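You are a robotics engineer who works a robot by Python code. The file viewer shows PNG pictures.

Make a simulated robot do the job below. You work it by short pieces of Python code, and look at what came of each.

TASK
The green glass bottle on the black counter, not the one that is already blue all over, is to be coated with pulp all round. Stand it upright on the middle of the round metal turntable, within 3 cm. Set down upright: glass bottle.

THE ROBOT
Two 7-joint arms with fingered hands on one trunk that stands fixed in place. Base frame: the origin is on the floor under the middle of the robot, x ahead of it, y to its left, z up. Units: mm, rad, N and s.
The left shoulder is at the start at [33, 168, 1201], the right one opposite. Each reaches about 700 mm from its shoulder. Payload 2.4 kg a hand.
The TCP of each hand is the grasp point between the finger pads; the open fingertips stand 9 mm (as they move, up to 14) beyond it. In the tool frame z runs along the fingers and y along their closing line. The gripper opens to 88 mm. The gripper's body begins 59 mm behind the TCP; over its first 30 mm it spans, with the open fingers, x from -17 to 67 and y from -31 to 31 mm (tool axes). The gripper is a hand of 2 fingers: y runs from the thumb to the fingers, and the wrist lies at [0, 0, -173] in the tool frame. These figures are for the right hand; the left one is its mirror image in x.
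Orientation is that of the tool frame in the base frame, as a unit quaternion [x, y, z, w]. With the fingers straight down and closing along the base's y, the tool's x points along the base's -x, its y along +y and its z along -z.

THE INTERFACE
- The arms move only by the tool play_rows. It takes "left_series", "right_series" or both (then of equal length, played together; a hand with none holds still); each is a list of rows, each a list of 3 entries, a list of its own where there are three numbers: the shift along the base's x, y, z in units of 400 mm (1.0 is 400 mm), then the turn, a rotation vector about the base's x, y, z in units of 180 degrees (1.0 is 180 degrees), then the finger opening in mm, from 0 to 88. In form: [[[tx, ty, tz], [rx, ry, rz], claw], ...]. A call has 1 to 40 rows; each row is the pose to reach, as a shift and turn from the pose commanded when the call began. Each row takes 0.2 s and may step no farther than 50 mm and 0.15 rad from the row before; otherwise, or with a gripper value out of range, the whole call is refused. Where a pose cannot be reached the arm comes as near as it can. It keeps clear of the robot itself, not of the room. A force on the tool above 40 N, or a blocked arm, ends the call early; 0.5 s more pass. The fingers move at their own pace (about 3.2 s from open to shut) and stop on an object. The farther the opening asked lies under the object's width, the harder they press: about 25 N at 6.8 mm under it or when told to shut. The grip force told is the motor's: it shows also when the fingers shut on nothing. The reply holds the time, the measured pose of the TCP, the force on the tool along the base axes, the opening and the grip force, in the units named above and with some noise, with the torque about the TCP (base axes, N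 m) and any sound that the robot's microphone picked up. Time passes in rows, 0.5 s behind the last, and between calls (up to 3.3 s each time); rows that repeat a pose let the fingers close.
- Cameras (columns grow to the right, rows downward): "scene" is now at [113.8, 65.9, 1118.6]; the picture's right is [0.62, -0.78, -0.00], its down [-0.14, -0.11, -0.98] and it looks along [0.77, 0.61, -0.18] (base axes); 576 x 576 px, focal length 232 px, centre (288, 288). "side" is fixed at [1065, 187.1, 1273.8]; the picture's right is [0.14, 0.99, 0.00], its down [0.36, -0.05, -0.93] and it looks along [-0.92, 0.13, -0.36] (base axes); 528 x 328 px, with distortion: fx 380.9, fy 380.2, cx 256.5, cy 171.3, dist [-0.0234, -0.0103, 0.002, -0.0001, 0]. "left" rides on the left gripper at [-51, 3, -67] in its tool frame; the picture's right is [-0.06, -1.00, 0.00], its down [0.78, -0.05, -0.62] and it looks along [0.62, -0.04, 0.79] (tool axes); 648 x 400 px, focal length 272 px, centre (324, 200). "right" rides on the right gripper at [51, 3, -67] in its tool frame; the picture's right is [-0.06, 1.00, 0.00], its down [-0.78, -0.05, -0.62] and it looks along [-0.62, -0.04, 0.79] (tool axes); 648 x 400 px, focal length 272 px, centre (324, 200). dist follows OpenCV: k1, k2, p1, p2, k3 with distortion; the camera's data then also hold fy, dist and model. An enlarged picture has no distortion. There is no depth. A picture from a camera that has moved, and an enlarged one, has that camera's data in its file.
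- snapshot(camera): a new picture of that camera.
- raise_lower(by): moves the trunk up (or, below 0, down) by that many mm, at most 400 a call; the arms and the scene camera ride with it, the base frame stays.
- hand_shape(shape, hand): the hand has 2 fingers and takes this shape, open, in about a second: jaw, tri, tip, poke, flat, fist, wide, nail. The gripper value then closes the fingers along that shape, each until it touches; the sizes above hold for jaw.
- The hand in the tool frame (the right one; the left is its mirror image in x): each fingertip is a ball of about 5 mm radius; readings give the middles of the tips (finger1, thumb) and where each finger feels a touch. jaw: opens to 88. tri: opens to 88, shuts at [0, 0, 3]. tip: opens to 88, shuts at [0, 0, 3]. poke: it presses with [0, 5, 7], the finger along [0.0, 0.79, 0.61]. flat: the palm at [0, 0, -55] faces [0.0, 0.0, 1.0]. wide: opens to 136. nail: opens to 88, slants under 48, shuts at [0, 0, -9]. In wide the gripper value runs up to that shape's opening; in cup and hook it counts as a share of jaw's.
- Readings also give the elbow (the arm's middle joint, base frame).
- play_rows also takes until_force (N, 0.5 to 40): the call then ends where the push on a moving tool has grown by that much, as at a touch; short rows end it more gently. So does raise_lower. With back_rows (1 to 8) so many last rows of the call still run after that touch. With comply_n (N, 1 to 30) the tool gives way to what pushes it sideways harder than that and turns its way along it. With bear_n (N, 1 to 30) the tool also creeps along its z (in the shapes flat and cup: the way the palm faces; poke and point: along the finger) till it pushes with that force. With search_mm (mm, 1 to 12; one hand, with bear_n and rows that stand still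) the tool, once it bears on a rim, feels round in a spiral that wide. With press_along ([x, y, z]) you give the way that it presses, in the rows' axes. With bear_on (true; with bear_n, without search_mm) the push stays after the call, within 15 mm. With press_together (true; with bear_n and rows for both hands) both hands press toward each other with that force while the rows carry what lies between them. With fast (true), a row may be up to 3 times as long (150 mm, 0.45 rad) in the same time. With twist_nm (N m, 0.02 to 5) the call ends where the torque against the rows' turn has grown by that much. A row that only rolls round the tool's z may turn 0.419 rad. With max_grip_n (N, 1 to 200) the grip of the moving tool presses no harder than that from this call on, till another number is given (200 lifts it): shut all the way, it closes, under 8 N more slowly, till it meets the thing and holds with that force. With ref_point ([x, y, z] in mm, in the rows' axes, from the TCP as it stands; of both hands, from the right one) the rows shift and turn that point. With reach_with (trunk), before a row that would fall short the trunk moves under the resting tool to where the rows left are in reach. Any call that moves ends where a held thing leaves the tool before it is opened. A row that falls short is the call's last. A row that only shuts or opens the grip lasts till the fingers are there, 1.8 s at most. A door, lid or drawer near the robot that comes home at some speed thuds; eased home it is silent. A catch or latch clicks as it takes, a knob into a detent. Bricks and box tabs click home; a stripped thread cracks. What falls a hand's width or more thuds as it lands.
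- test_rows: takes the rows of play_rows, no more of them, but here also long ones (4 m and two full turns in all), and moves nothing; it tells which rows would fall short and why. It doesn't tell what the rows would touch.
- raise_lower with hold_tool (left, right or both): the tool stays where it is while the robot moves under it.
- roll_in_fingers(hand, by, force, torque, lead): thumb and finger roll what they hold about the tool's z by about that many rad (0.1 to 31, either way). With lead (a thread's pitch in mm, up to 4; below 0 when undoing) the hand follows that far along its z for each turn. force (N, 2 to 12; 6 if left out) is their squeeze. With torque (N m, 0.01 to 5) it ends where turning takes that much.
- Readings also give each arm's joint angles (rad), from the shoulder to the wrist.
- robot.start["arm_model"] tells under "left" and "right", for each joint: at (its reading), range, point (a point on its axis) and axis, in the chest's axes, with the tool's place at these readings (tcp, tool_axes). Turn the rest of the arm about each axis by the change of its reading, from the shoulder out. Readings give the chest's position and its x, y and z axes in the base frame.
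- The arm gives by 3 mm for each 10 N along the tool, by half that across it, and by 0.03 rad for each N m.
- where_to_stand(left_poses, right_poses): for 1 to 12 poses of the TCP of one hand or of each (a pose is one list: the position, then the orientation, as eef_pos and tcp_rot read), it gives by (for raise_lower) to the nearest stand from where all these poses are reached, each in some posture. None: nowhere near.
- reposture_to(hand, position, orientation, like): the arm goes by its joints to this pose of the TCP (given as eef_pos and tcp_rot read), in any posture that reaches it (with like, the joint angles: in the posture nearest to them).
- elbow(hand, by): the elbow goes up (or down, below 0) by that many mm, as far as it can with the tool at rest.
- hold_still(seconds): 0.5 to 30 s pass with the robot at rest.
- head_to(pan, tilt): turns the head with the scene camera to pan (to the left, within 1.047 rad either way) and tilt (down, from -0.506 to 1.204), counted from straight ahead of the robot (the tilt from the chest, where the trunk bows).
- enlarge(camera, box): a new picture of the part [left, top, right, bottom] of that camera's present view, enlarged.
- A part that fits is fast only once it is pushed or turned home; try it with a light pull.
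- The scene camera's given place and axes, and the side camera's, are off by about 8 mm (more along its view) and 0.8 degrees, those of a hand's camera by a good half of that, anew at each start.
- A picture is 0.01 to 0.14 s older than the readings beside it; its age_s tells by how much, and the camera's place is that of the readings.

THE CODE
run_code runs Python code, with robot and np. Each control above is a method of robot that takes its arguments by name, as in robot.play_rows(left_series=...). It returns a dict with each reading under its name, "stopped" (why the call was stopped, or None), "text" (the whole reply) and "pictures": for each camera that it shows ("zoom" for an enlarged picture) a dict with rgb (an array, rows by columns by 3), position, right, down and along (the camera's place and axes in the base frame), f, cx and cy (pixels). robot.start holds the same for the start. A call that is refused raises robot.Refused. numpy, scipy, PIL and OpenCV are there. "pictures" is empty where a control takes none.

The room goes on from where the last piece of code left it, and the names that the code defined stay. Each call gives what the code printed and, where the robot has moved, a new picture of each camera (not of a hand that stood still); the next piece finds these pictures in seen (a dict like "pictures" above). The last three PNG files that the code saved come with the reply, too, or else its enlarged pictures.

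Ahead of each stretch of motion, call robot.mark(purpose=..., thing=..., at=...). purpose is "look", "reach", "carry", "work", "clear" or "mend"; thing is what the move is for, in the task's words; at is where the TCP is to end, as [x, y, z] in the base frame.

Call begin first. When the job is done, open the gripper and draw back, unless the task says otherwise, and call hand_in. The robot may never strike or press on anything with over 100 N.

Request:
begin()

```text
The code runs in /workdir/runs/start0.
time: 0.0
left_eef_pos: [322.5, 351.8, 1215.0]
left_tcp_rot: [0.0, 1.0, 0.0, -0.001]
left_force: [-0.7, 0.2, 0.2]
left_torque: [-0.01, 0.01, -0.03]
left_finger_gap: 87.9
left_grip_force: 0.0
left_shape: jaw
left_fingertips: [[0.4, 49.2, 3.8], [0.4, -49.2, 3.7]]
left_joint angles: [2.503, 1.276, -1.937, 1.686, 1.88, -2.016, 2.004]
left_elbow: [107.4, 421.5, 1273.5]
right_eef_pos: [355.2, 44.9, 1171.1]
right_tcp_rot: [0.0, 1.0, -0.001, 0.0]
right_force: [-0.8, -1.1, -0.5]
right_torque: [-0.05, 0.0, -0.05]
right_finger_gap: 88.1
right_grip_force: 0.2
right_shape: jaw
right_fingertips: [[-0.4, 48.6, 4.2], [0.9, -49.3, 3.0]]
right_joint angles: [1.714, 0.129, -1.141, 1.562, 1.665, -2.011, -0.099]
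right_elbow: [302.8, -179.1, 1238.4]
trunk travel left (down, up): [-431.0, 419.0]
chest position: [16.7, 2.6, 1201.1]
chest axes: [[0.9985, 0.0003, -0.0544], [-0.0004, 1.0, -0.0017], [0.0544, 0.0017, 0.9985]]
head pan, tilt: [0.668, 0.182]
at 0 s; pictures: scene, right, left, side
```

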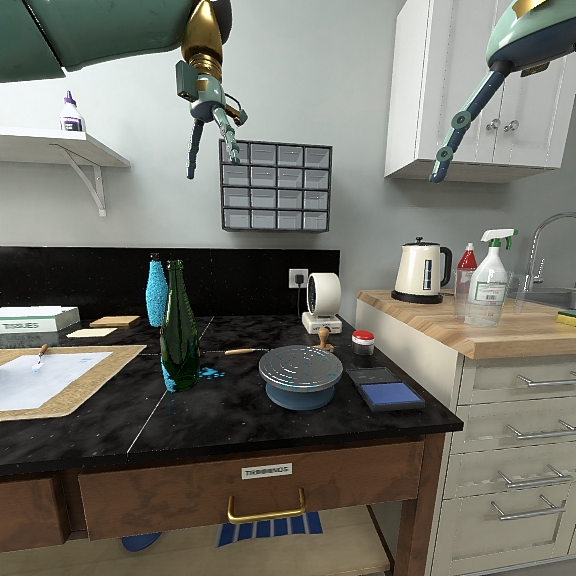

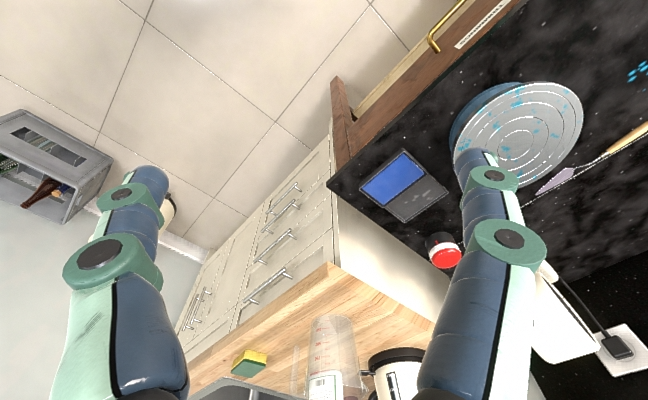

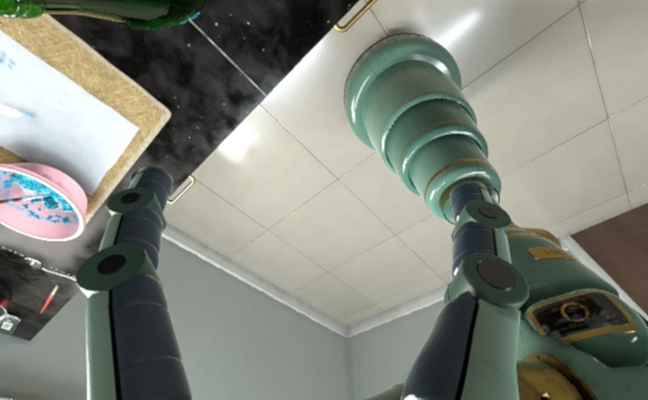

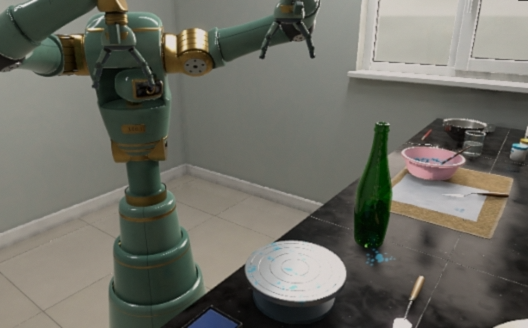

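```python
from PIL import Image
s=robot.start
print(s.keys())
for k,p in s['pictures'].items():
    print(k,{a:(b if a!='rgb' else b.shape) for a,b in p.items()})
print(s['arm_model'])
z1=robot.enlarge(camera='scene',box=[110,245,260,405])
z2=robot.enlarge(camera='scene',box=[240,320,360,420])
z3=robot.enlarge(camera='side',box=[310,110,440,275])
for z in (z1,z2,z3):
    print(z['text']); print({a:(b if a!='rgb' else b.shape) for a,b in z['pictures']['zoom'].items()})
```

```text
dict_keys(['stopped', 'text', 'time', 'left_eef_pos', 'left_tcp_rot', 'left_force', 'left_torque', 'left_finger_gap', 'left_grip_force', 'left_shape', 'left_fingertips', 'left_joint angles', 'left_elbow', 'right_eef_pos', 'right_tcp_rot', 'right_force', 'right_torque', 'right_finger_gap', 'right_grip_force', 'right_shape', 'right_fingertips', 'right_joint angles', 'right_elbow', 'trunk travel left (down, up)', 'chest position', 'chest axes', 'head pan, tilt', 'pictures', 'arm_model'])
scene {'position': array([ 113.8,   65.9, 1118.6]), 'right': array([ 6.200e-01, -7.846e-01, -7.000e-04]), 'down': array([-0.1447, -0.1135, -0.9829]), 'along': array([ 0.7712,  0.6095, -0.1839]), 'f': 231.9, 'cx': 288.0, 'cy': 288.0, 'age_s': 0.039, 'rgb': (576, 576, 3)}
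right {'position': array([ 304.7,   48.2, 1238.9]), 'right': array([ 0.0591,  0.9983, -0.0025]), 'down': array([ 0.7851, -0.045 ,  0.6177]), 'along': array([ 0.6165, -0.0385, -0.7864]), 'f': 272.0, 'cx': 324.0, 'cy': 200.0, 'age_s': 0.017, 'rgb': (400, 648, 3)}
left {'position': array([ 372.7,  354. , 1281.6]), 'right': array([ 6.160e-02, -9.981e-01, -5.000e-04]), 'down': array([-0.7832, -0.0487,  0.6198]), 'along': array([-0.6187, -0.0378, -0.7847]), 'f': 272.0, 'cx': 324.0, 'cy': 200.0, 'age_s': 0.042, 'rgb': (400, 648, 3)}
side {'position': array([1065. ,  187.1, 1273.8]), 'right': array([0.1438, 0.9896, 0.    ]), 'down': array([ 0.3608, -0.0524, -0.9312]), 'along': array([-0.9215,  0.1339, -0.3646]), 'f': 380.9, 'cx': 256.5, 'cy': 171.3, 'fy': 380.2, 'dist': array([-0.0234, -0.0103,  0.002 , -0.0001,  0.    ]), 'model': 'radial', 'age_s': 0.073, 'rgb': (328, 528, 3)}
{'left': {'at': [2.50245, 1.27636, -1.93766, 1.68634, 1.87902, -2.01516, 2.00434], 'range': [[-1.15192, 2.96706], [-0.40143, 2.56563], [-2.56563, 2.56563], [0.03491, 2.51327], [-2.86234, 2.86234], [-2.00713, 2.00713], [-3.00197, 3.00197]], 'point': [[16.1, 101.7, 0.4], [16.1, 165.8, 0.5], [30.1, 243.4, 19.6], [85.2, 417.0, 78.0], [155.9, 411.9, 123.9], [290.7, 347.4, 204.5], [293.8, 347.5, 149.6]], 'axis': [[0.0001, -1.0, -0.0017], [-0.8045, -0.0011, 0.5939], [-0.1723, -0.9566, -0.2351], [0.5471, 0.1056, -0.8304], [-0.7938, 0.3801, -0.4747], [-0.419, -0.9076, -0.0261], [-0.0567, -0.0026, 0.9984]], 'slides': [False, False, False, False, False, False, False], 'tcp': [300.5, 347.8, 31.7], 'tool_axes': [[-0.9984, -0.0004, -0.0567], [-0.0005, 1.0, 0.0025], [0.0567, 0.0026, -0.9984]]}, 'right': {'at': [1.71356, 0.12968, -1.14092, 1.56242, 1.66417, -2.01149, -0.09896], 'range': [[-1.15192, 2.96706], [-0.40143,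 2.56563], [-2.56563, 2.56563], [0.03491, 2.51327], [-2.86234, 2.86234], [-2.00713, 2.00713], [-3.00197, 3.00197]], 'point': [[16.2, -105.7, 0.1], [16.2, -169.8, 0.0], [95.7, -180.3, 11.7], [283.0, -180.1, 50.8], [315.0, -112.0, 89.1], [325.8, 40.7, 162.5], [329.0, 40.8, 107.5]], 'axis': [[0.0001, -1.0, -0.0017], [0.1455, 0.0017, -0.9894], [0.9811, -0.1294, 0.144], [-0.1855, -0.4147, 0.8908], [0.0638, 0.8996, 0.4321], [0.9936, -0.0977, 0.0567], [0.0571, 0.0013, -0.9984]], 'slides': [False, False, False, False, False, False, False], 'tcp': [335.7, 40.9, -10.3], 'tool_axes': [[-0.9984, -0.0012, -0.0571], [-0.0012, 1.0, 0.0013], [0.0571, 0.0013, -0.9984]]}}
3.60 times; it has an f, cx and cy of its own
{'position': array([ 113.8,   65.9, 1118.6]), 'right': array([ 6.200e-01, -7.846e-01, -7.000e-04]), 'down': array([-0.1447, -0.1135, -0.9829]), 'along': array([ 0.7712,  0.6095, -0.1839]), 'f': 834.7, 'cx': 658.8, 'cy': 154.8, 'age_s': 0.039, 'rgb': (576, 576, 3)}
4.80 times; it has an f, cx and cy of its own
{'position': array([ 113.8,   65.9, 1118.6]), 'right': array([ 6.200e-01, -7.846e-01, -7.000e-04]), 'down': array([-0.1447, -0.1135, -0.9829]), 'along': array([ 0.7712,  0.6095, -0.1839]), 'f': 1112.9, 'cx': 230.4, 'cy': -105.6, 'age_s': 0.039, 'rgb': (576, 576, 3)}
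1.97 times; it has an f, cx and cy of its own
{'position': array([1065. ,  187.1, 1273.8]), 'right': array([0.1438, 0.9896, 0.    ]), 'down': array([ 0.3608, -0.0524, -0.9312]), 'along': array([-0.9215,  0.1339, -0.3646]), 'f': 751.4, 'cx': 28.8, 'cy': 122.3, 'age_s': 0.073, 'rgb': (328, 528, 3)}
at 0 s; pictures: 002_zoom.png, 003_zoom.png, 004_zoom.png
```

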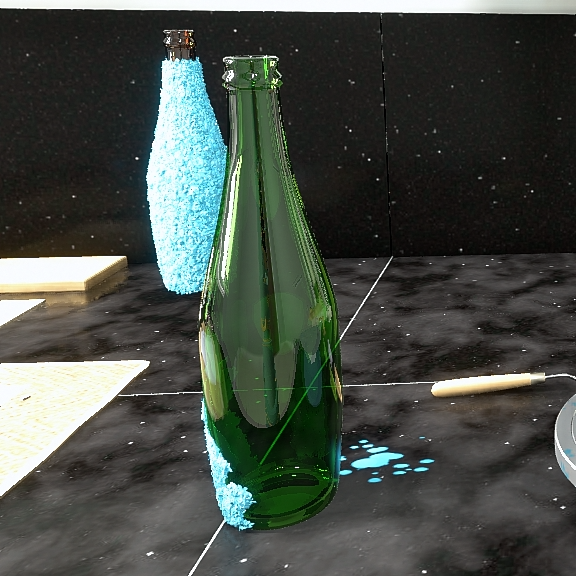

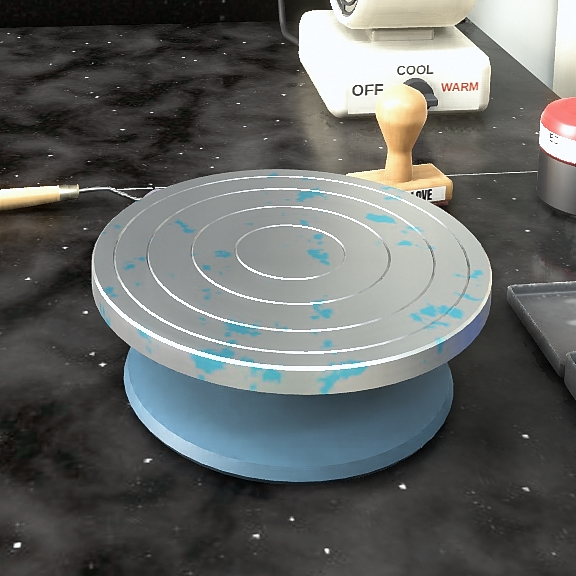

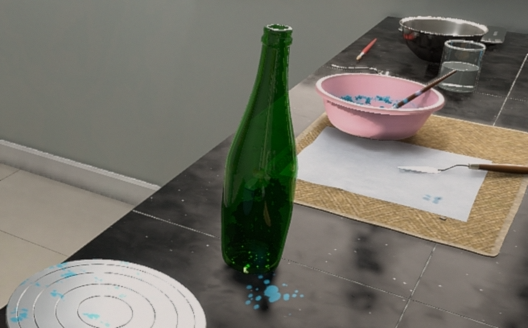

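```python
import cv2
def ray(p,u,v):
    if 'dist' in p:
        K=np.array([[p['f'],0,p['cx']],[0,p['fy'],p['cy']],[0,0,1]])
        x,y=cv2.undistortPoints(np.array([[[u,v]]],float),K,np.array(p['dist']))[0,0]
    else:
        x=(u-p['cx'])/p['f']; y=(v-p['cy'])/p['f']
    d=p['along']+x*p['right']+y*p['down']
    return np.array(p['position'],float), d/np.linalg.norm(d)
def tri(*rays):
    A=np.zeros((3,3));b=np.zeros(3)
    for o,d in rays:
        M=np.eye(3)-np.outer(d,d);A+=M;b+=M@o
    X=np.linalg.solve(A,b)
    return X.round(1),[round(float(np.linalg.norm(np.cross(X-o,d))),1) for o,d in rays]
def onz(r,z):
    o,d=r; return (o+d*(z-o[2])/d[2]).round(1)
def proj(p,X):
    d=np.array(X)-p['position']; z=d@p['along']
    return np.array([p['cx']+p['f']*(d@p['right'])/z,p['cy']+p['f']*(d@p['down'])/z])
Z1,Z2,Z3=[z['pictures']['zoom'] for z in (z1,z2,z3)]
P=s['pictures']
print('mouth',tri(ray(Z1,251,58),ray(Z3,278,28)))
print('tt',tri(ray(Z2,290,251),ray(Z3,105,312)))
print('tt',tri(ray(Z2,290,251),ray(P['right'],521,137)))
print('tt',tri(ray(Z3,105,312),ray(P['right'],521,137)))
print('spot',tri(ray(Z1,376,460),ray(Z3,272,293)))
Z4=robot.enlarge(camera='side',box=[236,228,356,328])['pictures']['zoom']
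Z5=robot.enlarge(camera='right',box=[440,70,600,200])['pictures']['zoom']
Z6=robot.enlarge(camera='side',box=[345,115,425,175])['pictures']['zoom']
```

```text
mouth (array([ 348.9,  552.4, 1082.9]), [2.1, 2.1])
tt (array([504.1, 339.2, 861.6]), [0.2, 0.2])
tt (array([495.7, 330.2, 866.2]), [3.2, 3.2])
tt (array([500.9, 337.3, 856.9]), [3.3, 3.3])
spot (array([411.2, 552.5, 800.1]), [1.4, 1.4])
at 0 s; pictures: 005_zoom.png, 006_zoom.png, 007_zoom.png
```

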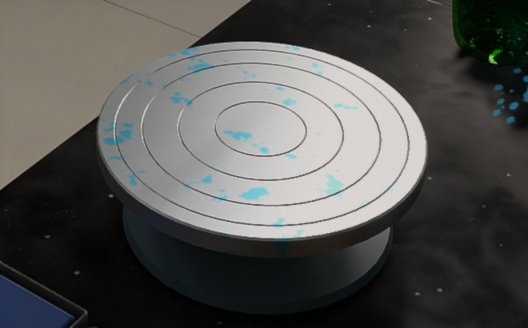

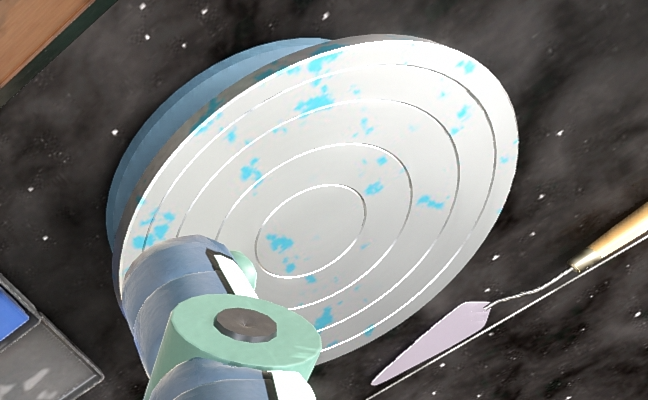

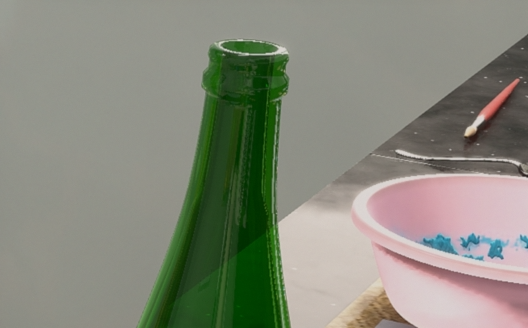

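```python
print('tt3',tri(ray(Z2,290,251),ray(Z4,261,128),ray(Z5,312,231)))
print('mouth',tri(ray(Z1,251,58),ray(Z6,248,47)))
B=np.array([349,552.])
def prof(p,ul,ur,v):
    out=[]
    for u in (ul,ur):
        o,d=ray(p,u,v); t=((B-o[:2])@d[:2])/(d[:2]@d[:2]); X=o+t*d
        n=np.array([-d[1],d[0]])/np.linalg.norm(d[:2]); out.append((round(float((X[:2]-B)@n),1),round(float(X[2]),1)))
    return out
for a in [(224,279,62),(222,282,80),(227,279,95),(227,283,130),(221,299,190),(208,326,270),(199,341,350),(205,342,430),(218,335,500)]: print(a,prof(Z1,*a))
for a in [(208,288,58),(203,288,82),(205,280,102),(196,277,160),(178,279,230),(138,291,325)]: print(a,prof(Z6,*a))
for a in [(223,297,165),(222,284,250)]: print(a,prof(Z3,*a))
for uv in [(97,132),(427,152),(261,41),(275,241)]: print(onz(ray(Z4,*uv),860))
from scipy.spatial.transform import Rotation as R
p0=np.array(s['left_eef_pos'])
def row(p,g,rv=(0,0,0),base=None):
    base=p0 if base is None else base
    return [list((np.array(p)-base)/400),list(np.array(rv)/np.pi),g]
way=[(335,450,1180),(349,552,1135),(349,552,1055),(349,552,1150),(425,445,1150),(502,337,1150),(502,337,1115),(502,337,1190),(440,360,1215)]
print(robot.test_rows(left_series=[row(w,88) for w in way])['text'])
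print(robot.where_to_stand(left_poses=[list(w)+[0,1,0,0] for w in way])['text'])
```

```text
tt3 (array([508.5, 336.2, 861.1]), [5.1, 3.9, 8.2])
mouth (array([ 348.6,  552. , 1083.4]), [1.6, 1.6])
(224, 279, 62) [(14.8, 1083.1), (-13.9, 1082.2)]
(222, 282, 80) [(16.7, 1072.9), (-14.7, 1071.6)]
(227, 279, 95) [(14.9, 1064.2), (-12.4, 1062.8)]
(227, 283, 130) [(16.6, 1043.9), (-12.9, 1041.9)]
(221, 299, 190) [(22.7, 1009.0), (-19.0, 1004.7)]
(208, 326, 270) [(33.6, 962.1), (-30.6, 952.7)]
(199, 341, 350) [(42.5, 914.4), (-35.8, 898.9)]
(205, 342, 430) [(43.9, 863.5), (-32.8, 844.3)]
(218, 335, 500) [(41.1, 815.9), (-25.3, 795.9)]
(208, 288, 58) [(14.1, 1076.5), (-14.5, 1078.8)]
(203, 288, 82) [(14.9, 1067.0), (-15.6, 1069.7)]
(205, 280, 102) [(13.4, 1059.2), (-13.7, 1061.7)]
(196, 277, 160) [(14.2, 1036.0), (-15.3, 1038.9)]
(178, 279, 230) [(17.9, 1006.9), (-19.4, 1011.1)]
(138, 291, 325) [(29.0, 965.5), (-28.5, 972.9)]
(223, 297, 165) [(40.5, 919.7), (-37.4, 931.1)]
(222, 284, 250) [(31.7, 810.6), (-36.5, 824.0)]
[492.5 249.3 860. ]
[535.9 423.6 860. ]
[413.5 361.5 860. ]
[592.5 324.9 860. ]
every row is in reach
left fingertips at the last pose, as now bent (base frame): [[438.0, 408.0, 1213.0], [438.0, 309.0, 1213.0]]
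by: None
at 0 s; pictures: scene, side
```

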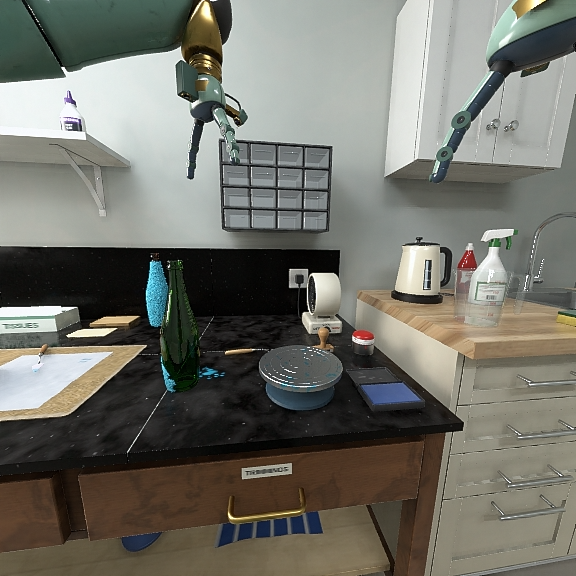

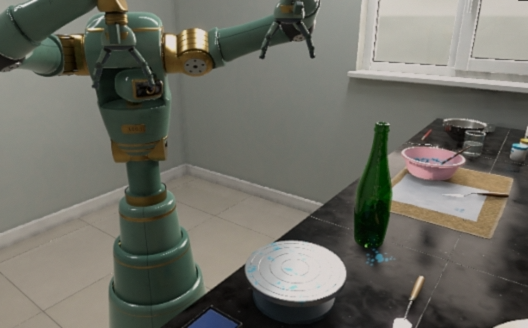

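```python
for w in way: print(w,robot.where_to_stand(left_poses=[list(w)+[0,1,0,0]])['text'])
for n in range(1,len(way)+1): print(way[n-1],robot.test_rows(left_series=[row(w,88) for w in way[:n]])['text'])
Z7=robot.enlarge(camera='scene',box=[165,100,265,200])['pictures']['zoom']
Z8=robot.enlarge(camera='side',box=[240,10,340,72])['pictures']['zoom']
for y in (49.2,-49.2):
    X=p0+np.array([-.4,y,-3.8]); print(X,proj(Z7,X),proj(Z8,X))
```

```text
(335, 450, 1180) by: 100.0
(349, 552, 1135) by: None
(349, 552, 1055) by: None
(349, 552, 1150) by: None
(425, 445, 1150) by: 100.0
(502, 337, 1150) by: None
(502, 337, 1115) by: None
(502, 337, 1190) by: None
(440, 360, 1215) by: 100.0
(335, 450, 1180) every row is in reach
left fingertips at the last pose, as now bent (base frame): [[333.0, 498.0, 1178.0], [333.0, 399.0, 1178.0]]
(349, 552, 1135) every row is in reach
left fingertips at the last pose, as now bent (base frame): [[347.0, 600.0, 1133.0], [347.0, 501.0, 1133.0]]
(349, 552, 1055) every row is in reach
left fingertips at the last pose, as now bent (base frame): [[347.0, 600.0, 1053.0], [347.0, 501.0, 1053.0]]
(349, 552, 1150) every row is in reach
left fingertips at the last pose, as now bent (base frame): [[347.0, 600.0, 1148.0], [347.0, 501.0, 1148.0]]
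(425, 445, 1150) every row is in reach
left fingertips at the last pose, as now bent (base frame): [[423.0, 493.0, 1148.0], [423.0, 394.0, 1148.0]]
(502, 337, 1150) every row is in reach
left fingertips at the last pose, as now bent (base frame): [[500.0, 385.0, 1148.0], [500.0, 286.0, 1148.0]]
(502, 337, 1115) every row is in reach
left fingertips at the last pose, as now bent (base frame): [[500.0, 385.0, 1113.0], [500.0, 286.0, 1113.0]]
(502, 337, 1190) every row is in reach
left fingertips at the last pose, as now bent (base frame): [[500.0, 385.0, 1188.0], [500.0, 286.0, 1188.0]]
(440, 360, 1215) every row is in reach
left fingertips at the last pose, as now bent (base frame): [[438.0, 408.0, 1213.0], [438.0, 309.0, 1213.0]]
[ 322.1  401.  1211.2] [194.66267064 471.7259485 ] [370.28447436 252.94534186]
[ 322.1  302.6 1211.2] [445.77211776 396.20973407] [108.75615461 256.23413762]
at 0 s; pictures: scene, side, 029_zoom.png, 030_zoom.png
```

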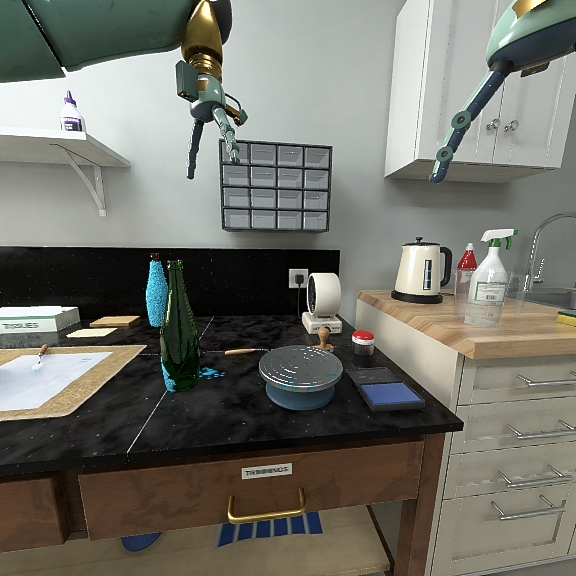

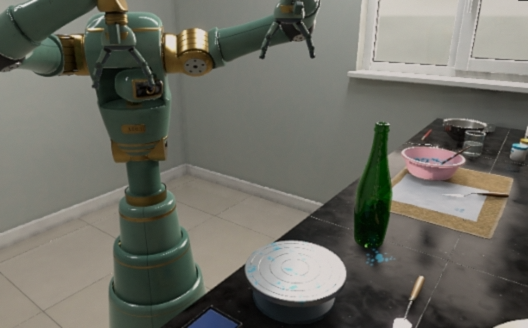

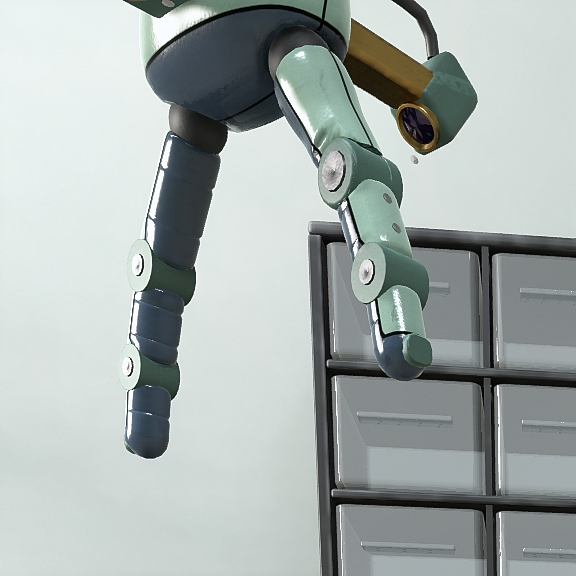

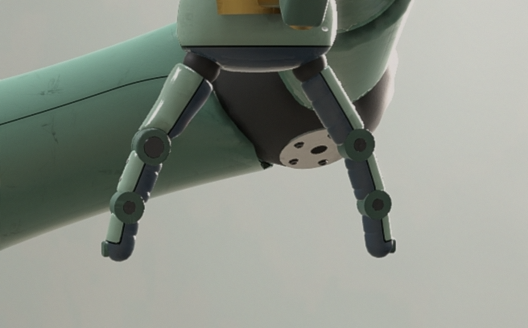

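```python
def ori(yaw,pitch):
    # pitch: degrees below horizontal
    return R.from_euler('z',yaw,degrees=True)*R.from_euler('y',-(90-pitch),degrees=True)*R.from_quat([0,1,0,0])
R0=R.from_quat(s['left_tcp_rot'])
for pitch in (20,30,40):
  for yg,yp in ((50,25),(40,15)):
    Rg,Rp=ori(yg,pitch),ori(yp,pitch)
    G=np.array([352,550,1047.]);T=np.array([505,336,1107.])
    ps=[(G-80*Rg.apply([0,0,1]),Rg),(G,Rg),(G+[0,0,100],Rg),(T+[0,0,40],Rp),(T,Rp),(T-110*Rp.apply([0,0,1]),Rp)]
    print(pitch,yg,yp,robot.where_to_stand(left_poses=[list(p)+list(r.as_quat()) for p,r in ps])['text'],
      robot.test_rows(left_series=[row(p,88,(r*R0.inv()).as_rotvec()) for p,r in ps])['text'])
print(tri(ray(Z7,147,442),ray(Z8,377,247)),tri(ray(Z7,400,362),ray(Z8,119,251)))
```

```text
20 50 25 by: 0.0 every row is in reach
left fingertips at the last pose, as now bent (base frame): [[392.0, 337.0, 1144.0], [433.0, 247.0, 1144.0]]
20 40 15 by: 0.0 every row is in reach
left fingertips at the last pose, as now bent (base frame): [[394.0, 356.0, 1144.0], [419.0, 260.0, 1144.0]]
30 50 25 by: 0.0 every row is in reach
left fingertips at the last pose, as now bent (base frame): [[399.0, 340.0, 1161.0], [441.0, 250.0, 1161.0]]
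30 40 15 by: 0.0 every row is in reach
left fingertips at the last pose, as now bent (base frame): [[401.0, 358.0, 1161.0], [427.0, 262.0, 1161.0]]
40 50 25 by: 0.0 every row is in reach
left fingertips at the last pose, as now bent (base frame): [[408.0, 345.0, 1177.0], [450.0, 255.0, 1177.0]]
40 40 15 by: 0.0 every row is in reach
left fingertips at the last pose, as now bent (base frame): [[412.0, 361.0, 1177.0], [437.0, 265.0, 1177.0]]
(array([ 312.2,  405.8, 1214.7]), [2.3, 2.3]) (array([ 313.4,  307.1, 1214.4]), [2.2, 2.2])
at 0 s; pictures: scene, side
```

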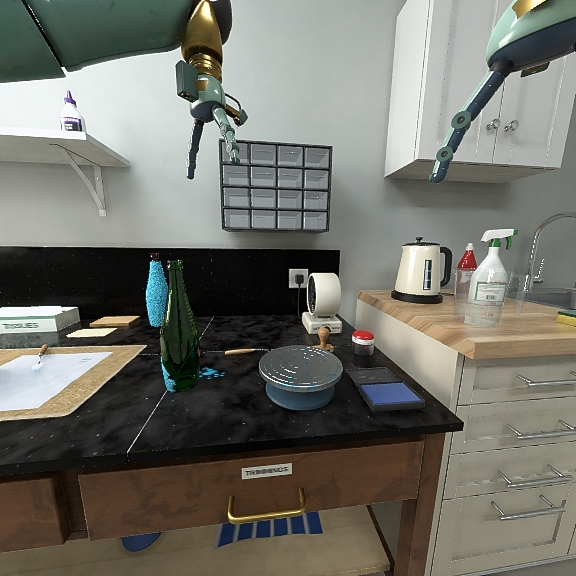

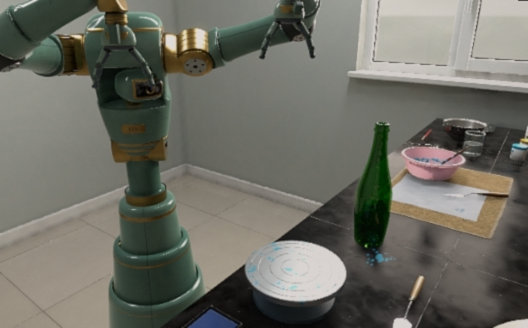

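```python
from scipy.spatial.transform import Slerp
cmd_p=p0.copy(); cmd_R=R0
def ease(t): return t*t*(3-2*t)
def bez(pts,t):
    pts=[np.array(p,float) for p in pts]
    while len(pts)>1: pts=[a+(b-a)*t for a,b in zip(pts[:-1],pts[1:])]
    return pts[0]
def path(pts,R1,n,g0,g1):
    rv=(R1*cmd_R.inv()).as_rotvec(); rows=[]
    for i in range(1,n+1):
        t=ease(i/n)
        rows.append(row(bez([cmd_p]+list(pts),t),float(g0+(g1-g0)*t),rv*t,base=cmd_p))
    return rows
def show(r):
    for k in ('stopped','time','left_eef_pos','left_tcp_rot','left_force','left_torque','left_finger_gap','left_grip_force','left_joint angles','left_elbow'): print(k,r[k])
Rg=ori(45,25); dg=Rg.apply([0,0,1])
G=np.array([358,547,1048.]); pre=G-70*dg
rows=path([pre-50*dg+[15,-20,20],pre],Rg,16,88,70)
t=robot.test_rows(left_series=rows)['text']; print(t)
if t.startswith('every row'):
    robot.mark(purpose='reach',thing='green glass bottle',at=list(pre))
    r=robot.play_rows(left_series=rows); cmd_p=pre.copy(); cmd_R=Rg
    print(r['text']); print(pre,Rg.as_quat())
```

```text
every row is in reach
left fingertips at the last pose, as now bent (base frame): [[279.0, 537.0, 1077.0], [349.0, 467.0, 1077.0]]
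time: 4.3
left_eef_pos: [311.6, 500.4, 1078.2]
left_tcp_rot: [-0.322, 0.779, 0.207, 0.498]
left_force: [0.4, -0.4, -0.4]
left_torque: [-0.02, 0.03, -0.01]
left_finger_gap: 69.0
left_grip_force: 0.2
left_shape: jaw
left_fingertips: [[-0.5, 39.7, 3.6], [0.0, -40.8, 3.0]]
left_joint angles: [2.487, 2.182, -2.283, 2.224, 0.309, -1.182, 2.557]
left_elbow: [-45.3, 400.9, 1084.2]
right_eef_pos: [355.0, 44.9, 1171.4]
right_tcp_rot: [0.0, 1.0, -0.002, -0.001]
right_force: [0.0, 0.0, 0.9]
right_torque: [-0.01, -0.01, -0.01]
right_finger_gap: 88.1
right_grip_force: 0.1
right_shape: jaw
right_fingertips: [[-0.4, 48.6, 4.2], [0.9, -49.3, 3.0]]
right_joint angles: [1.714, 0.127, -1.141, 1.557, 1.663, -2.012, -0.103]
right_elbow: [302.8, -179.1, 1238.4]
left joints allow a turn about the tool's z of: [6.283, -0.873]
trunk travel left (down, up): [-431.0, 419.0]
chest position: [15.2, 2.3, 1202.2]
chest axes: [[0.9986, -0.0001, -0.0537], [0.0, 1.0, -0.0017], [0.0537, 0.0017, 0.9986]]
head pan, tilt: [0.668, 0.182]
[ 313.14005326  502.14005326 1077.58327832] [-0.32275193  0.77919209  0.20561566  0.49640011]
at 4 s; pictures: scene, left, side
```

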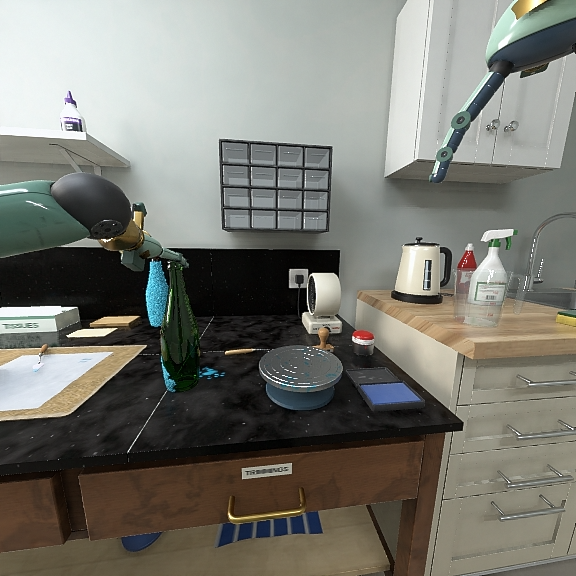

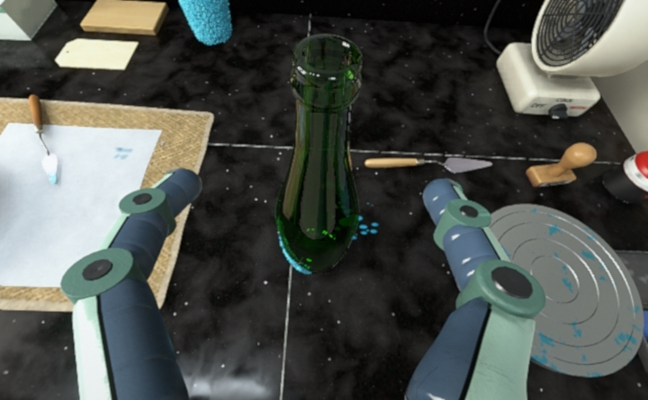

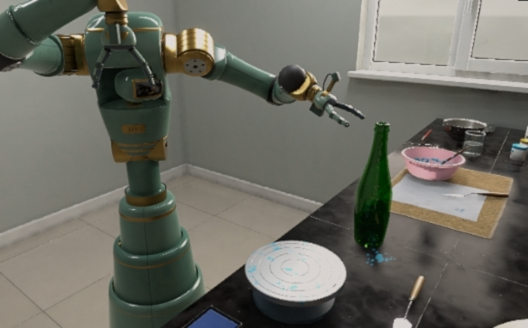

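```python
L1=seen['left']
ZA=robot.enlarge(camera='left',box=[246,20,408,120])['pictures']['zoom']
ZB=robot.enlarge(camera='side',box=[315,95,411,155])['pictures']['zoom']
ZC=robot.enlarge(camera='left',box=[480,230,642,330])['pictures']['zoom']
Rm=R.from_quat(r['left_tcp_rot']); pm=np.array(r['left_eef_pos'])
for ft in r['left_fingertips']:
    X=pm+Rm.apply(ft); print(X.round(1),proj(L1,X),proj(ZB,X))
print(L1['position'])
```

```text
[ 286.   530.9 1077.2] [198.4241774  180.97453502] [247.90244344 130.76552998]
[ 342.4  473.5 1076.9] [453.22556331 196.13859015] [161.66074213 171.63772287]
[ 281.4  475.5 1151.7]
at 4 s; pictures: 048_zoom.png, 049_zoom.png, 050_zoom.png
```

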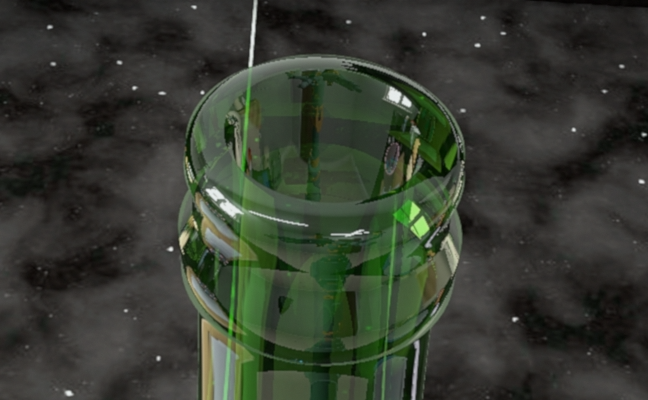

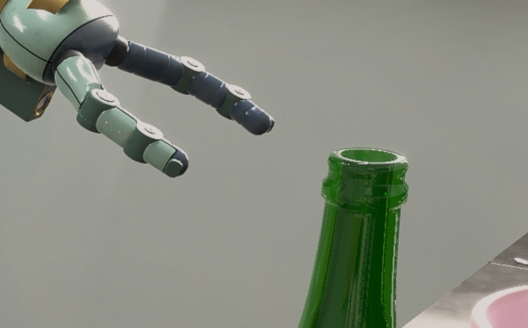

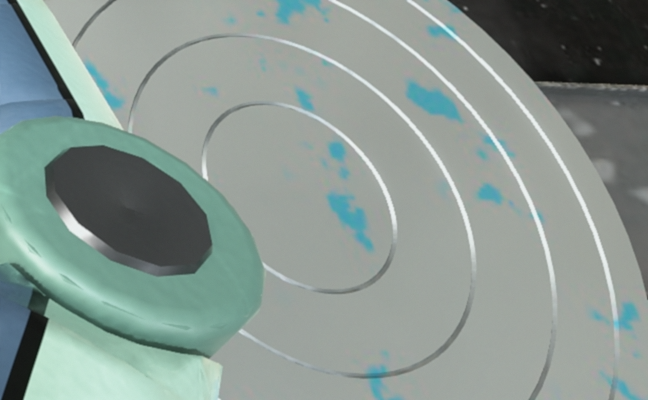

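```python
def sh(p,dr=0,dd=0):
    q=dict(p); q['position']=p['position']+dr*p['right']+dd*p['down']; return q
print('raw',tri(ray(ZA,325,136),ray(ZB,368,156)))
print('cor',tri(ray(sh(ZA,4.3),325,136),ray(ZB,368-13,156+8)))
print('onz',onz(ray(sh(ZA,4.3),325,136),1080))
print('tt',tri(ray(sh(ZC,4.3),299,196),ray(sh(Z4,4,-2.5),261,128)))
print('tt',tri(ray(sh(ZC,4.3),299,196),ray(sh(Z4,4,-2.5),261,128),ray(Z5,312,231)))
ZD=robot.enlarge(camera='left',box=[150,110,474,310])['pictures']['zoom']
for ft in r['left_fingertips']:
    X=pm+Rm.apply(ft); print(proj(ZD,X),proj(sh(ZD,4.3),X))
```

```text
raw (array([ 355.8,  547.2, 1082.1]), [1.9, 1.9])
cor (array([ 358.2,  542.5, 1081.3]), [0.0, 0.0])
onz [ 359.6  543.9 1080. ]
tt (array([511.9, 337.6, 871.5]), [3.7, 3.7])
tt (array([512.2, 333.7, 866.5]), [2.6, 8.3, 8.1])
[ 96.8483548  141.94907004] [ 69.07906362 141.95024847]
[606.45112662 172.2771803 ] [579.62095624 172.27820829]
at 4 s; pictures: 051_zoom.png
```

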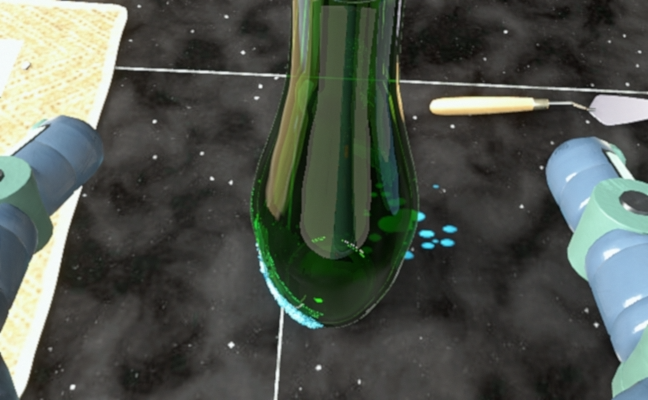

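```python
cmd_p=pm.copy()
N=np.array([358.5,543,1050.]); G=N+4*dg
rows=path([G],Rg,7,69,46)
robot.mark(purpose='reach',thing='green glass bottle',at=list(G))
r=robot.play_rows(left_series=rows); cmd_p=G.copy(); show(r); print(G)
ZB2=robot.enlarge(camera='side',box=[330,100,426,160])['pictures']['zoom']
ZS2=robot.enlarge(camera='scene',box=[125,215,225,315])['pictures']['zoom']
```

```text
stopped None
time 6.2
left_eef_pos [362.2, 546.1, 1048.2]
left_tcp_rot [-0.322, 0.779, 0.207, 0.498]
left_force [-0.7, 0.7, -0.2]
left_torque [0.02, 0.0, 0.01]
left_finger_gap 45.8
left_grip_force 0.1
left_joint angles [2.615, 2.004, -2.524, 1.887, 0.272, -0.972, 2.672]
left_elbow [-2.7, 420.0, 1107.3]
[ 361.06342553  545.56342553 1048.30952695]
at 6 s; pictures: scene, left, side, 053_zoom.png, 054_zoom.png
```

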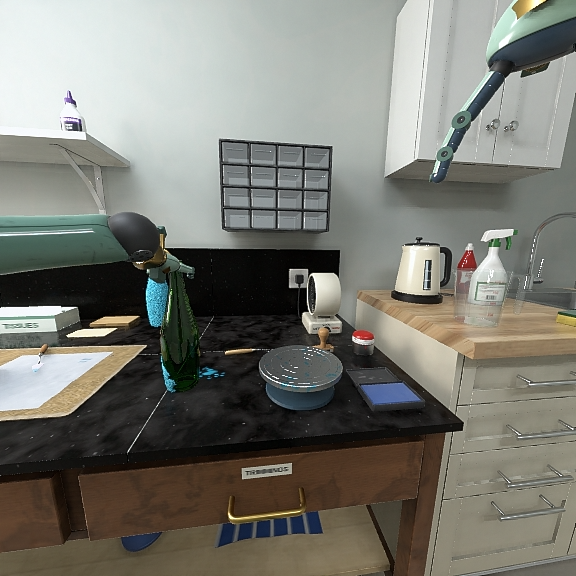

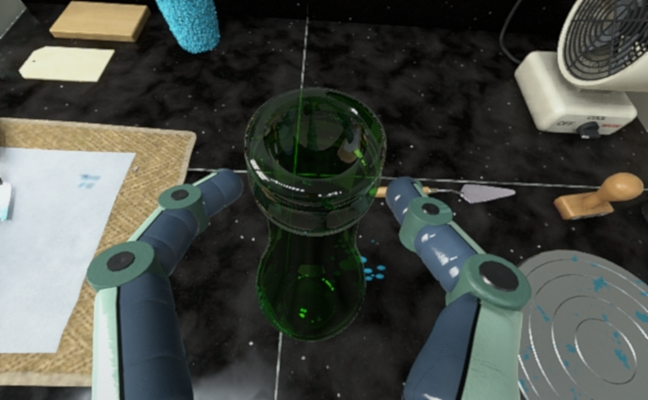

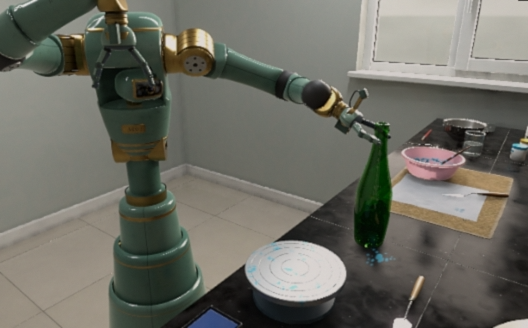

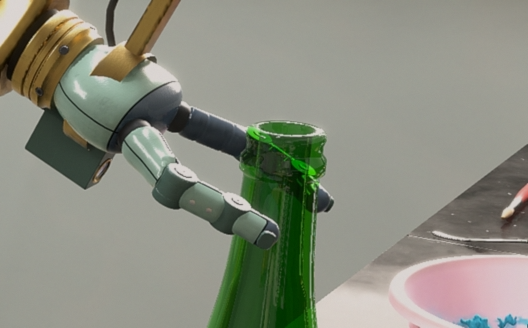

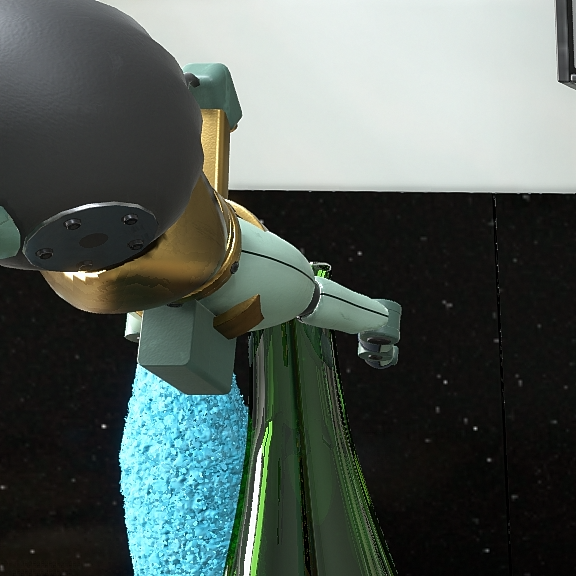

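```python
L2=seen['left']
print(tri(ray(sh(ZA,4.3),325,136),ray(sh(L2,4.3),316,138)))
robot.mark(purpose='reach',thing='green glass bottle',at=list(G))
r=robot.play_rows(left_series=[[[0,0,0],[0,0,0],16]]); print(r['text'])
ZB3=robot.enlarge(camera='side',box=[330,100,426,160])['pictures']['zoom']
```

```text
(array([ 359.5,  544. , 1080. ]), [0.2, 0.2])
time: 7.3
left_eef_pos: [362.1, 546.1, 1048.1]
left_tcp_rot: [-0.322, 0.778, 0.207, 0.497]
left_force: [0.7, -0.2, 0.5]
left_mean force: [0.12, 0.05, 0.22]
left_torque: [0.03, -0.03, 0.03]
left_finger_gap: 22.9
left_grip_force: 13.5
left_shape: jaw
left_fingertips: [[0.3, 16.2, 2.5], [0.5, -15.1, 2.3]]
left_touch: [[0.7, 13.7, 1.9], [0.8, -12.9, 0.6]]
left_joint angles: [2.615, 2.005, -2.522, 1.887, 0.272, -0.974, 2.672]
left_elbow: [-2.7, 420.0, 1107.3]
right_eef_pos: [355.0, 44.9, 1171.4]
right_tcp_rot: [0.0, 1.0, -0.002, -0.001]
right_force: [-0.3, 0.0, -0.2]
right_mean force: [-0.31, 0.08, -0.2]
right_torque: [0.01, -0.01, -0.03]
right_finger_gap: 88.1
right_grip_force: 0.0
right_shape: jaw
right_fingertips: [[-0.4, 48.6, 4.2], [0.9, -49.3, 3.0]]
right_joint angles: [1.714, 0.129, -1.141, 1.559, 1.665, -2.012, -0.101]
right_elbow: [302.8, -179.1, 1238.4]
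left joints allow a turn about the tool's z of: [6.283, -0.698]
trunk travel left (down, up): [-431.0, 419.0]
chest position: [15.6, 2.5, 1202.2]
chest axes: [[0.9985, -0.0001, -0.054], [0.0, 1.0, -0.0019], [0.054, 0.0019, 0.9985]]
head pan, tilt: [0.668, 0.182]
at 7 s; pictures: scene, left, side, 057_zoom.png
```

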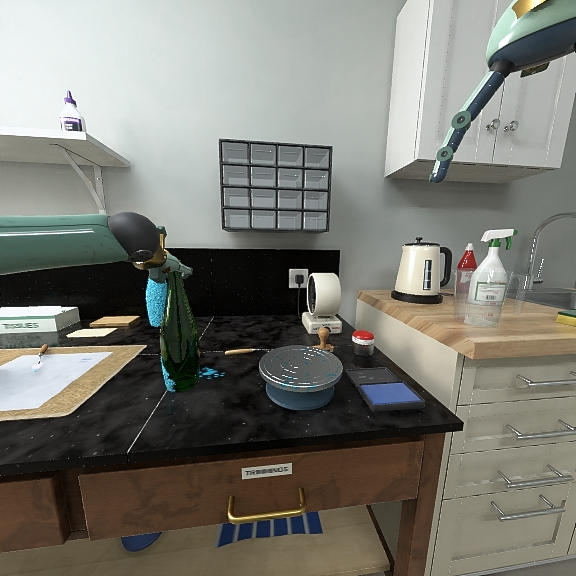

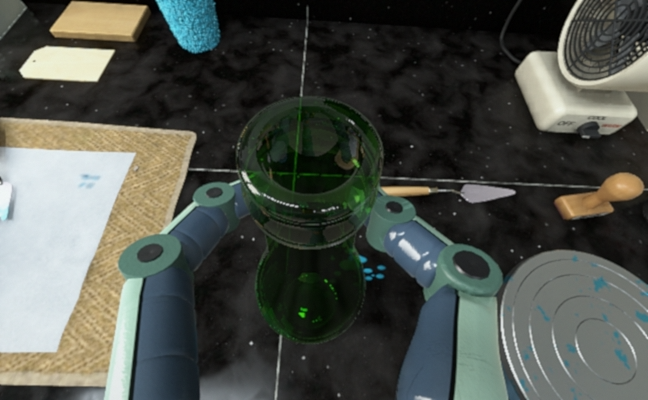

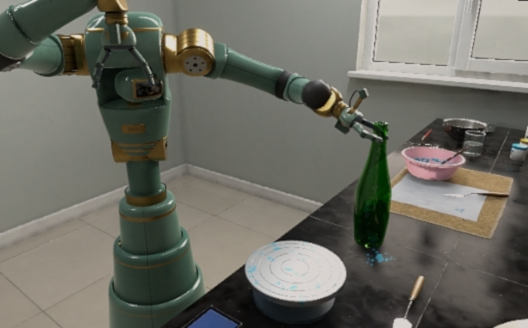

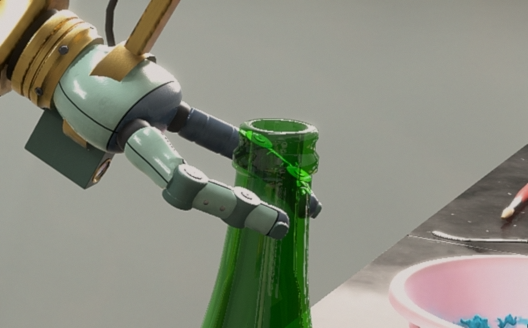

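```python
U=G+[0,0,25]
rows=path([U],Rg,5,12,12)
robot.mark(purpose='carry',thing='green glass bottle',at=list(U))
r=robot.play_rows(left_series=rows); cmd_p=U.copy(); show(r); print(r['left_fingertips'],r.get('left_touch'))
ZB4=robot.enlarge(camera='side',box=[310,100,440,265])['pictures']['zoom']
ZS4=robot.enlarge(camera='scene',box=[110,235,260,405])['pictures']['zoom']
```

```text
stopped stopped in row 4 (left hand): the held thing left the tool; the commanded pose is now the measured one
time 8.3
left_eef_pos [360.2, 546.0, 1064.1]
left_tcp_rot [-0.323, 0.779, 0.207, 0.496]
left_force [-0.2, 0.4, -0.2]
left_torque [0.0, -0.01, 0.03]
left_finger_gap 11.9
left_grip_force 0.0
left_joint angles [2.569, 1.979, -2.449, 1.909, 0.321, -1.002, 2.656]
left_elbow [-3.9, 421.6, 1116.6]
[[0.1, 9.6, 3.3], [0.1, -10.8, 2.5]] None
at 8 s; pictures: scene, left, side, 060_zoom.png, 061_zoom.png
```

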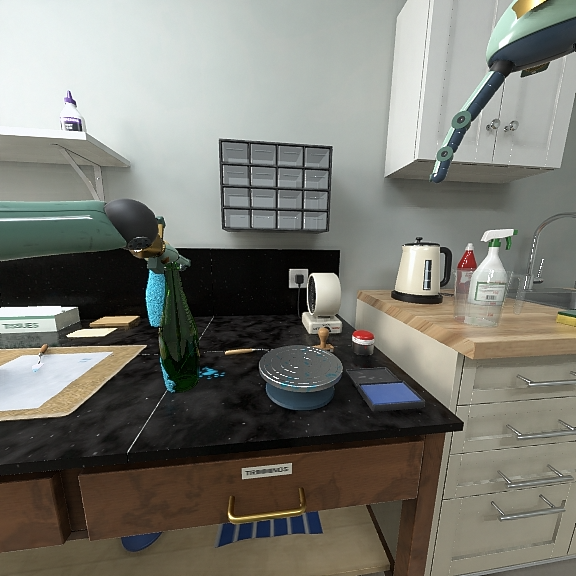

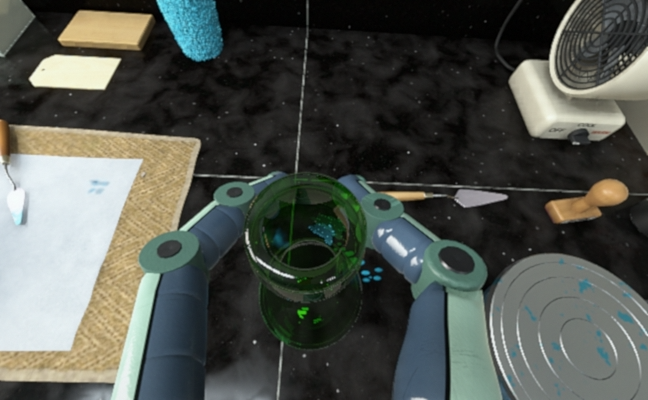

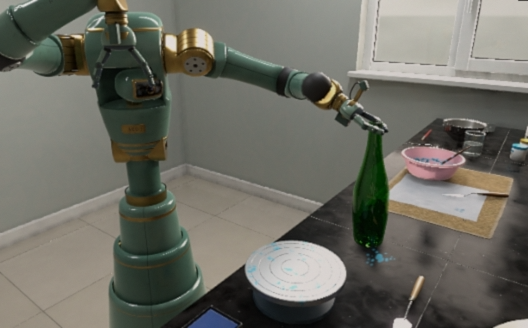

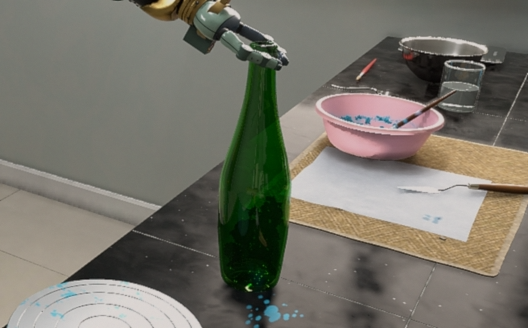

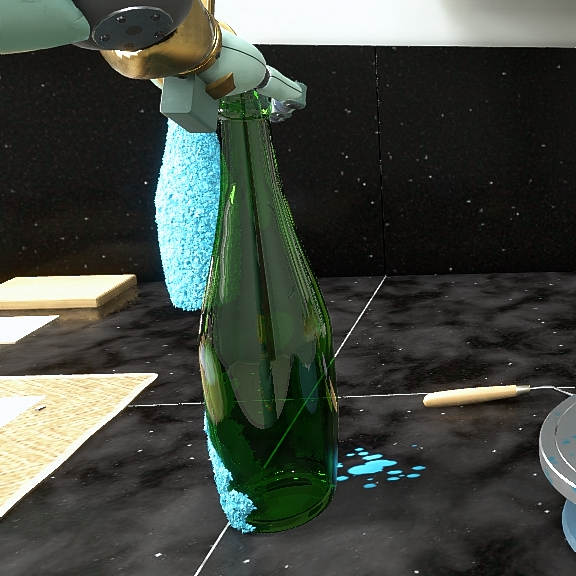

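```python
print(r['text'])
a=robot.enlarge(camera='side',box=[330,95,426,155]); print(a['text'],a.keys())
ZB5=a['pictures']['zoom']
ZL5=robot.enlarge(camera='left',box=[145,150,469,350])['pictures']['zoom']
ZB6=robot.enlarge(camera='side',box=[310,110,440,275])['pictures']['zoom']
```

```text
time: 8.3
left_eef_pos: [360.2, 546.0, 1064.1]
left_tcp_rot: [-0.323, 0.779, 0.207, 0.496]
left_force: [-0.2, 0.4, -0.2]
left_torque: [0.0, -0.01, 0.03]
left_finger_gap: 11.9
left_grip_force: 0.0
left_shape: jaw
left_fingertips: [[0.1, 9.6, 3.3], [0.1, -10.8, 2.5]]
left_joint angles: [2.569, 1.979, -2.449, 1.909, 0.321, -1.002, 2.656]
left_elbow: [-3.9, 421.6, 1116.6]
right_eef_pos: [355.1, 44.9, 1171.4]
right_tcp_rot: [0.0, 1.0, -0.002, -0.001]
right_force: [-0.3, 0.1, -0.2]
right_torque: [0.0, 0.01, 0.0]
right_finger_gap: 88.1
right_grip_force: 0.0
right_shape: jaw
right_fingertips: [[-0.4, 48.6, 4.2], [0.9, -49.3, 3.0]]
right_joint angles: [1.714, 0.129, -1.141, 1.559, 1.665, -2.012, -0.101]
right_elbow: [302.8, -179.1, 1238.4]
left joints allow a turn about the tool's z of: [6.109, -0.698]
trunk travel left (down, up): [-431.0, 419.0]
chest position: [15.6, 2.6, 1202.2]
chest axes: [[0.9985, -0.0001, -0.054], [0.0, 1.0, -0.0019], [0.054, 0.0019, 0.9985]]
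head pan, tilt: [0.668, 0.182]
stopped in row 4 (left hand): the held thing left the tool; the commanded pose is now the measured one
5.40 times; it has an f, cx and cy of its own dict_keys(['stopped', 'text', '5.40 times; it has an f, cx and cy of its own', 'pictures'])
at 9 s; pictures: 063_zoom.png, 064_zoom.png, 065_zoom.png
```

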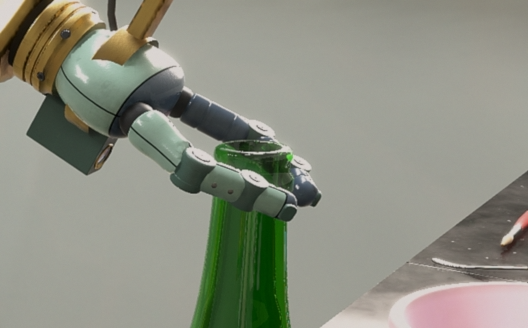

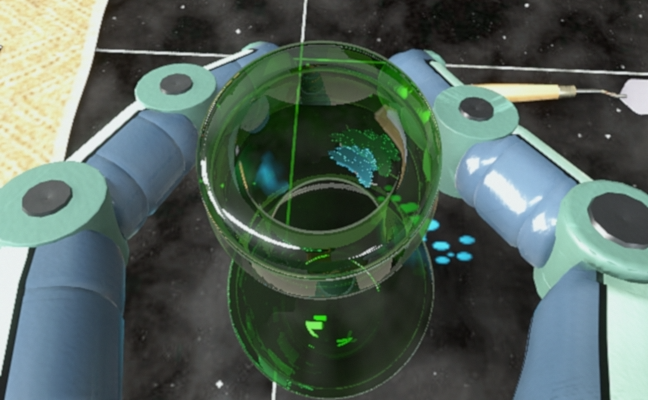

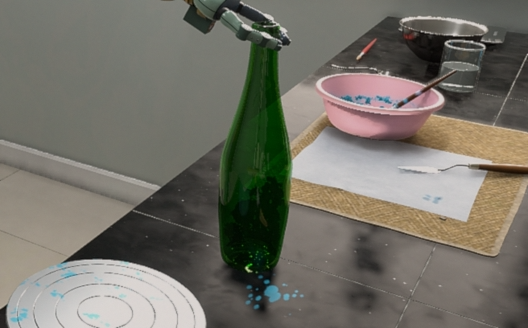

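```python
cmd_p=np.array(r['left_eef_pos']); cmd_R=R.from_quat(r['left_tcp_rot'])
robot.mark(purpose='mend',thing='green glass bottle',at=list(cmd_p))
r=robot.play_rows(left_series=[[[0,0,0],[0,0,0],g] for g in (17,22,27,32,38,44)]); show(r)
ZB7=robot.enlarge(camera='side',box=[320,165,420,255])['pictures']['zoom']
ZS7=robot.enlarge(camera='scene',box=[130,295,230,395])['pictures']['zoom']
ZL7=robot.enlarge(camera='left',box=[150,90,474,290])['pictures']['zoom']
```

```text
stopped None
time 11.1
left_eef_pos [360.1, 546.1, 1064.4]
left_tcp_rot [-0.322, 0.779, 0.206, 0.496]
left_force [0.1, -0.1, 0.0]
left_torque [-0.02, 0.0, -0.04]
left_finger_gap 43.2
left_grip_force 0.0
left_joint angles [2.569, 1.979, -2.449, 1.909, 0.323, -1.002, 2.655]
left_elbow [-3.9, 421.6, 1116.6]
at 11 s; pictures: scene, left, side, 067_zoom.png, 068_zoom.png, 069_zoom.png
```

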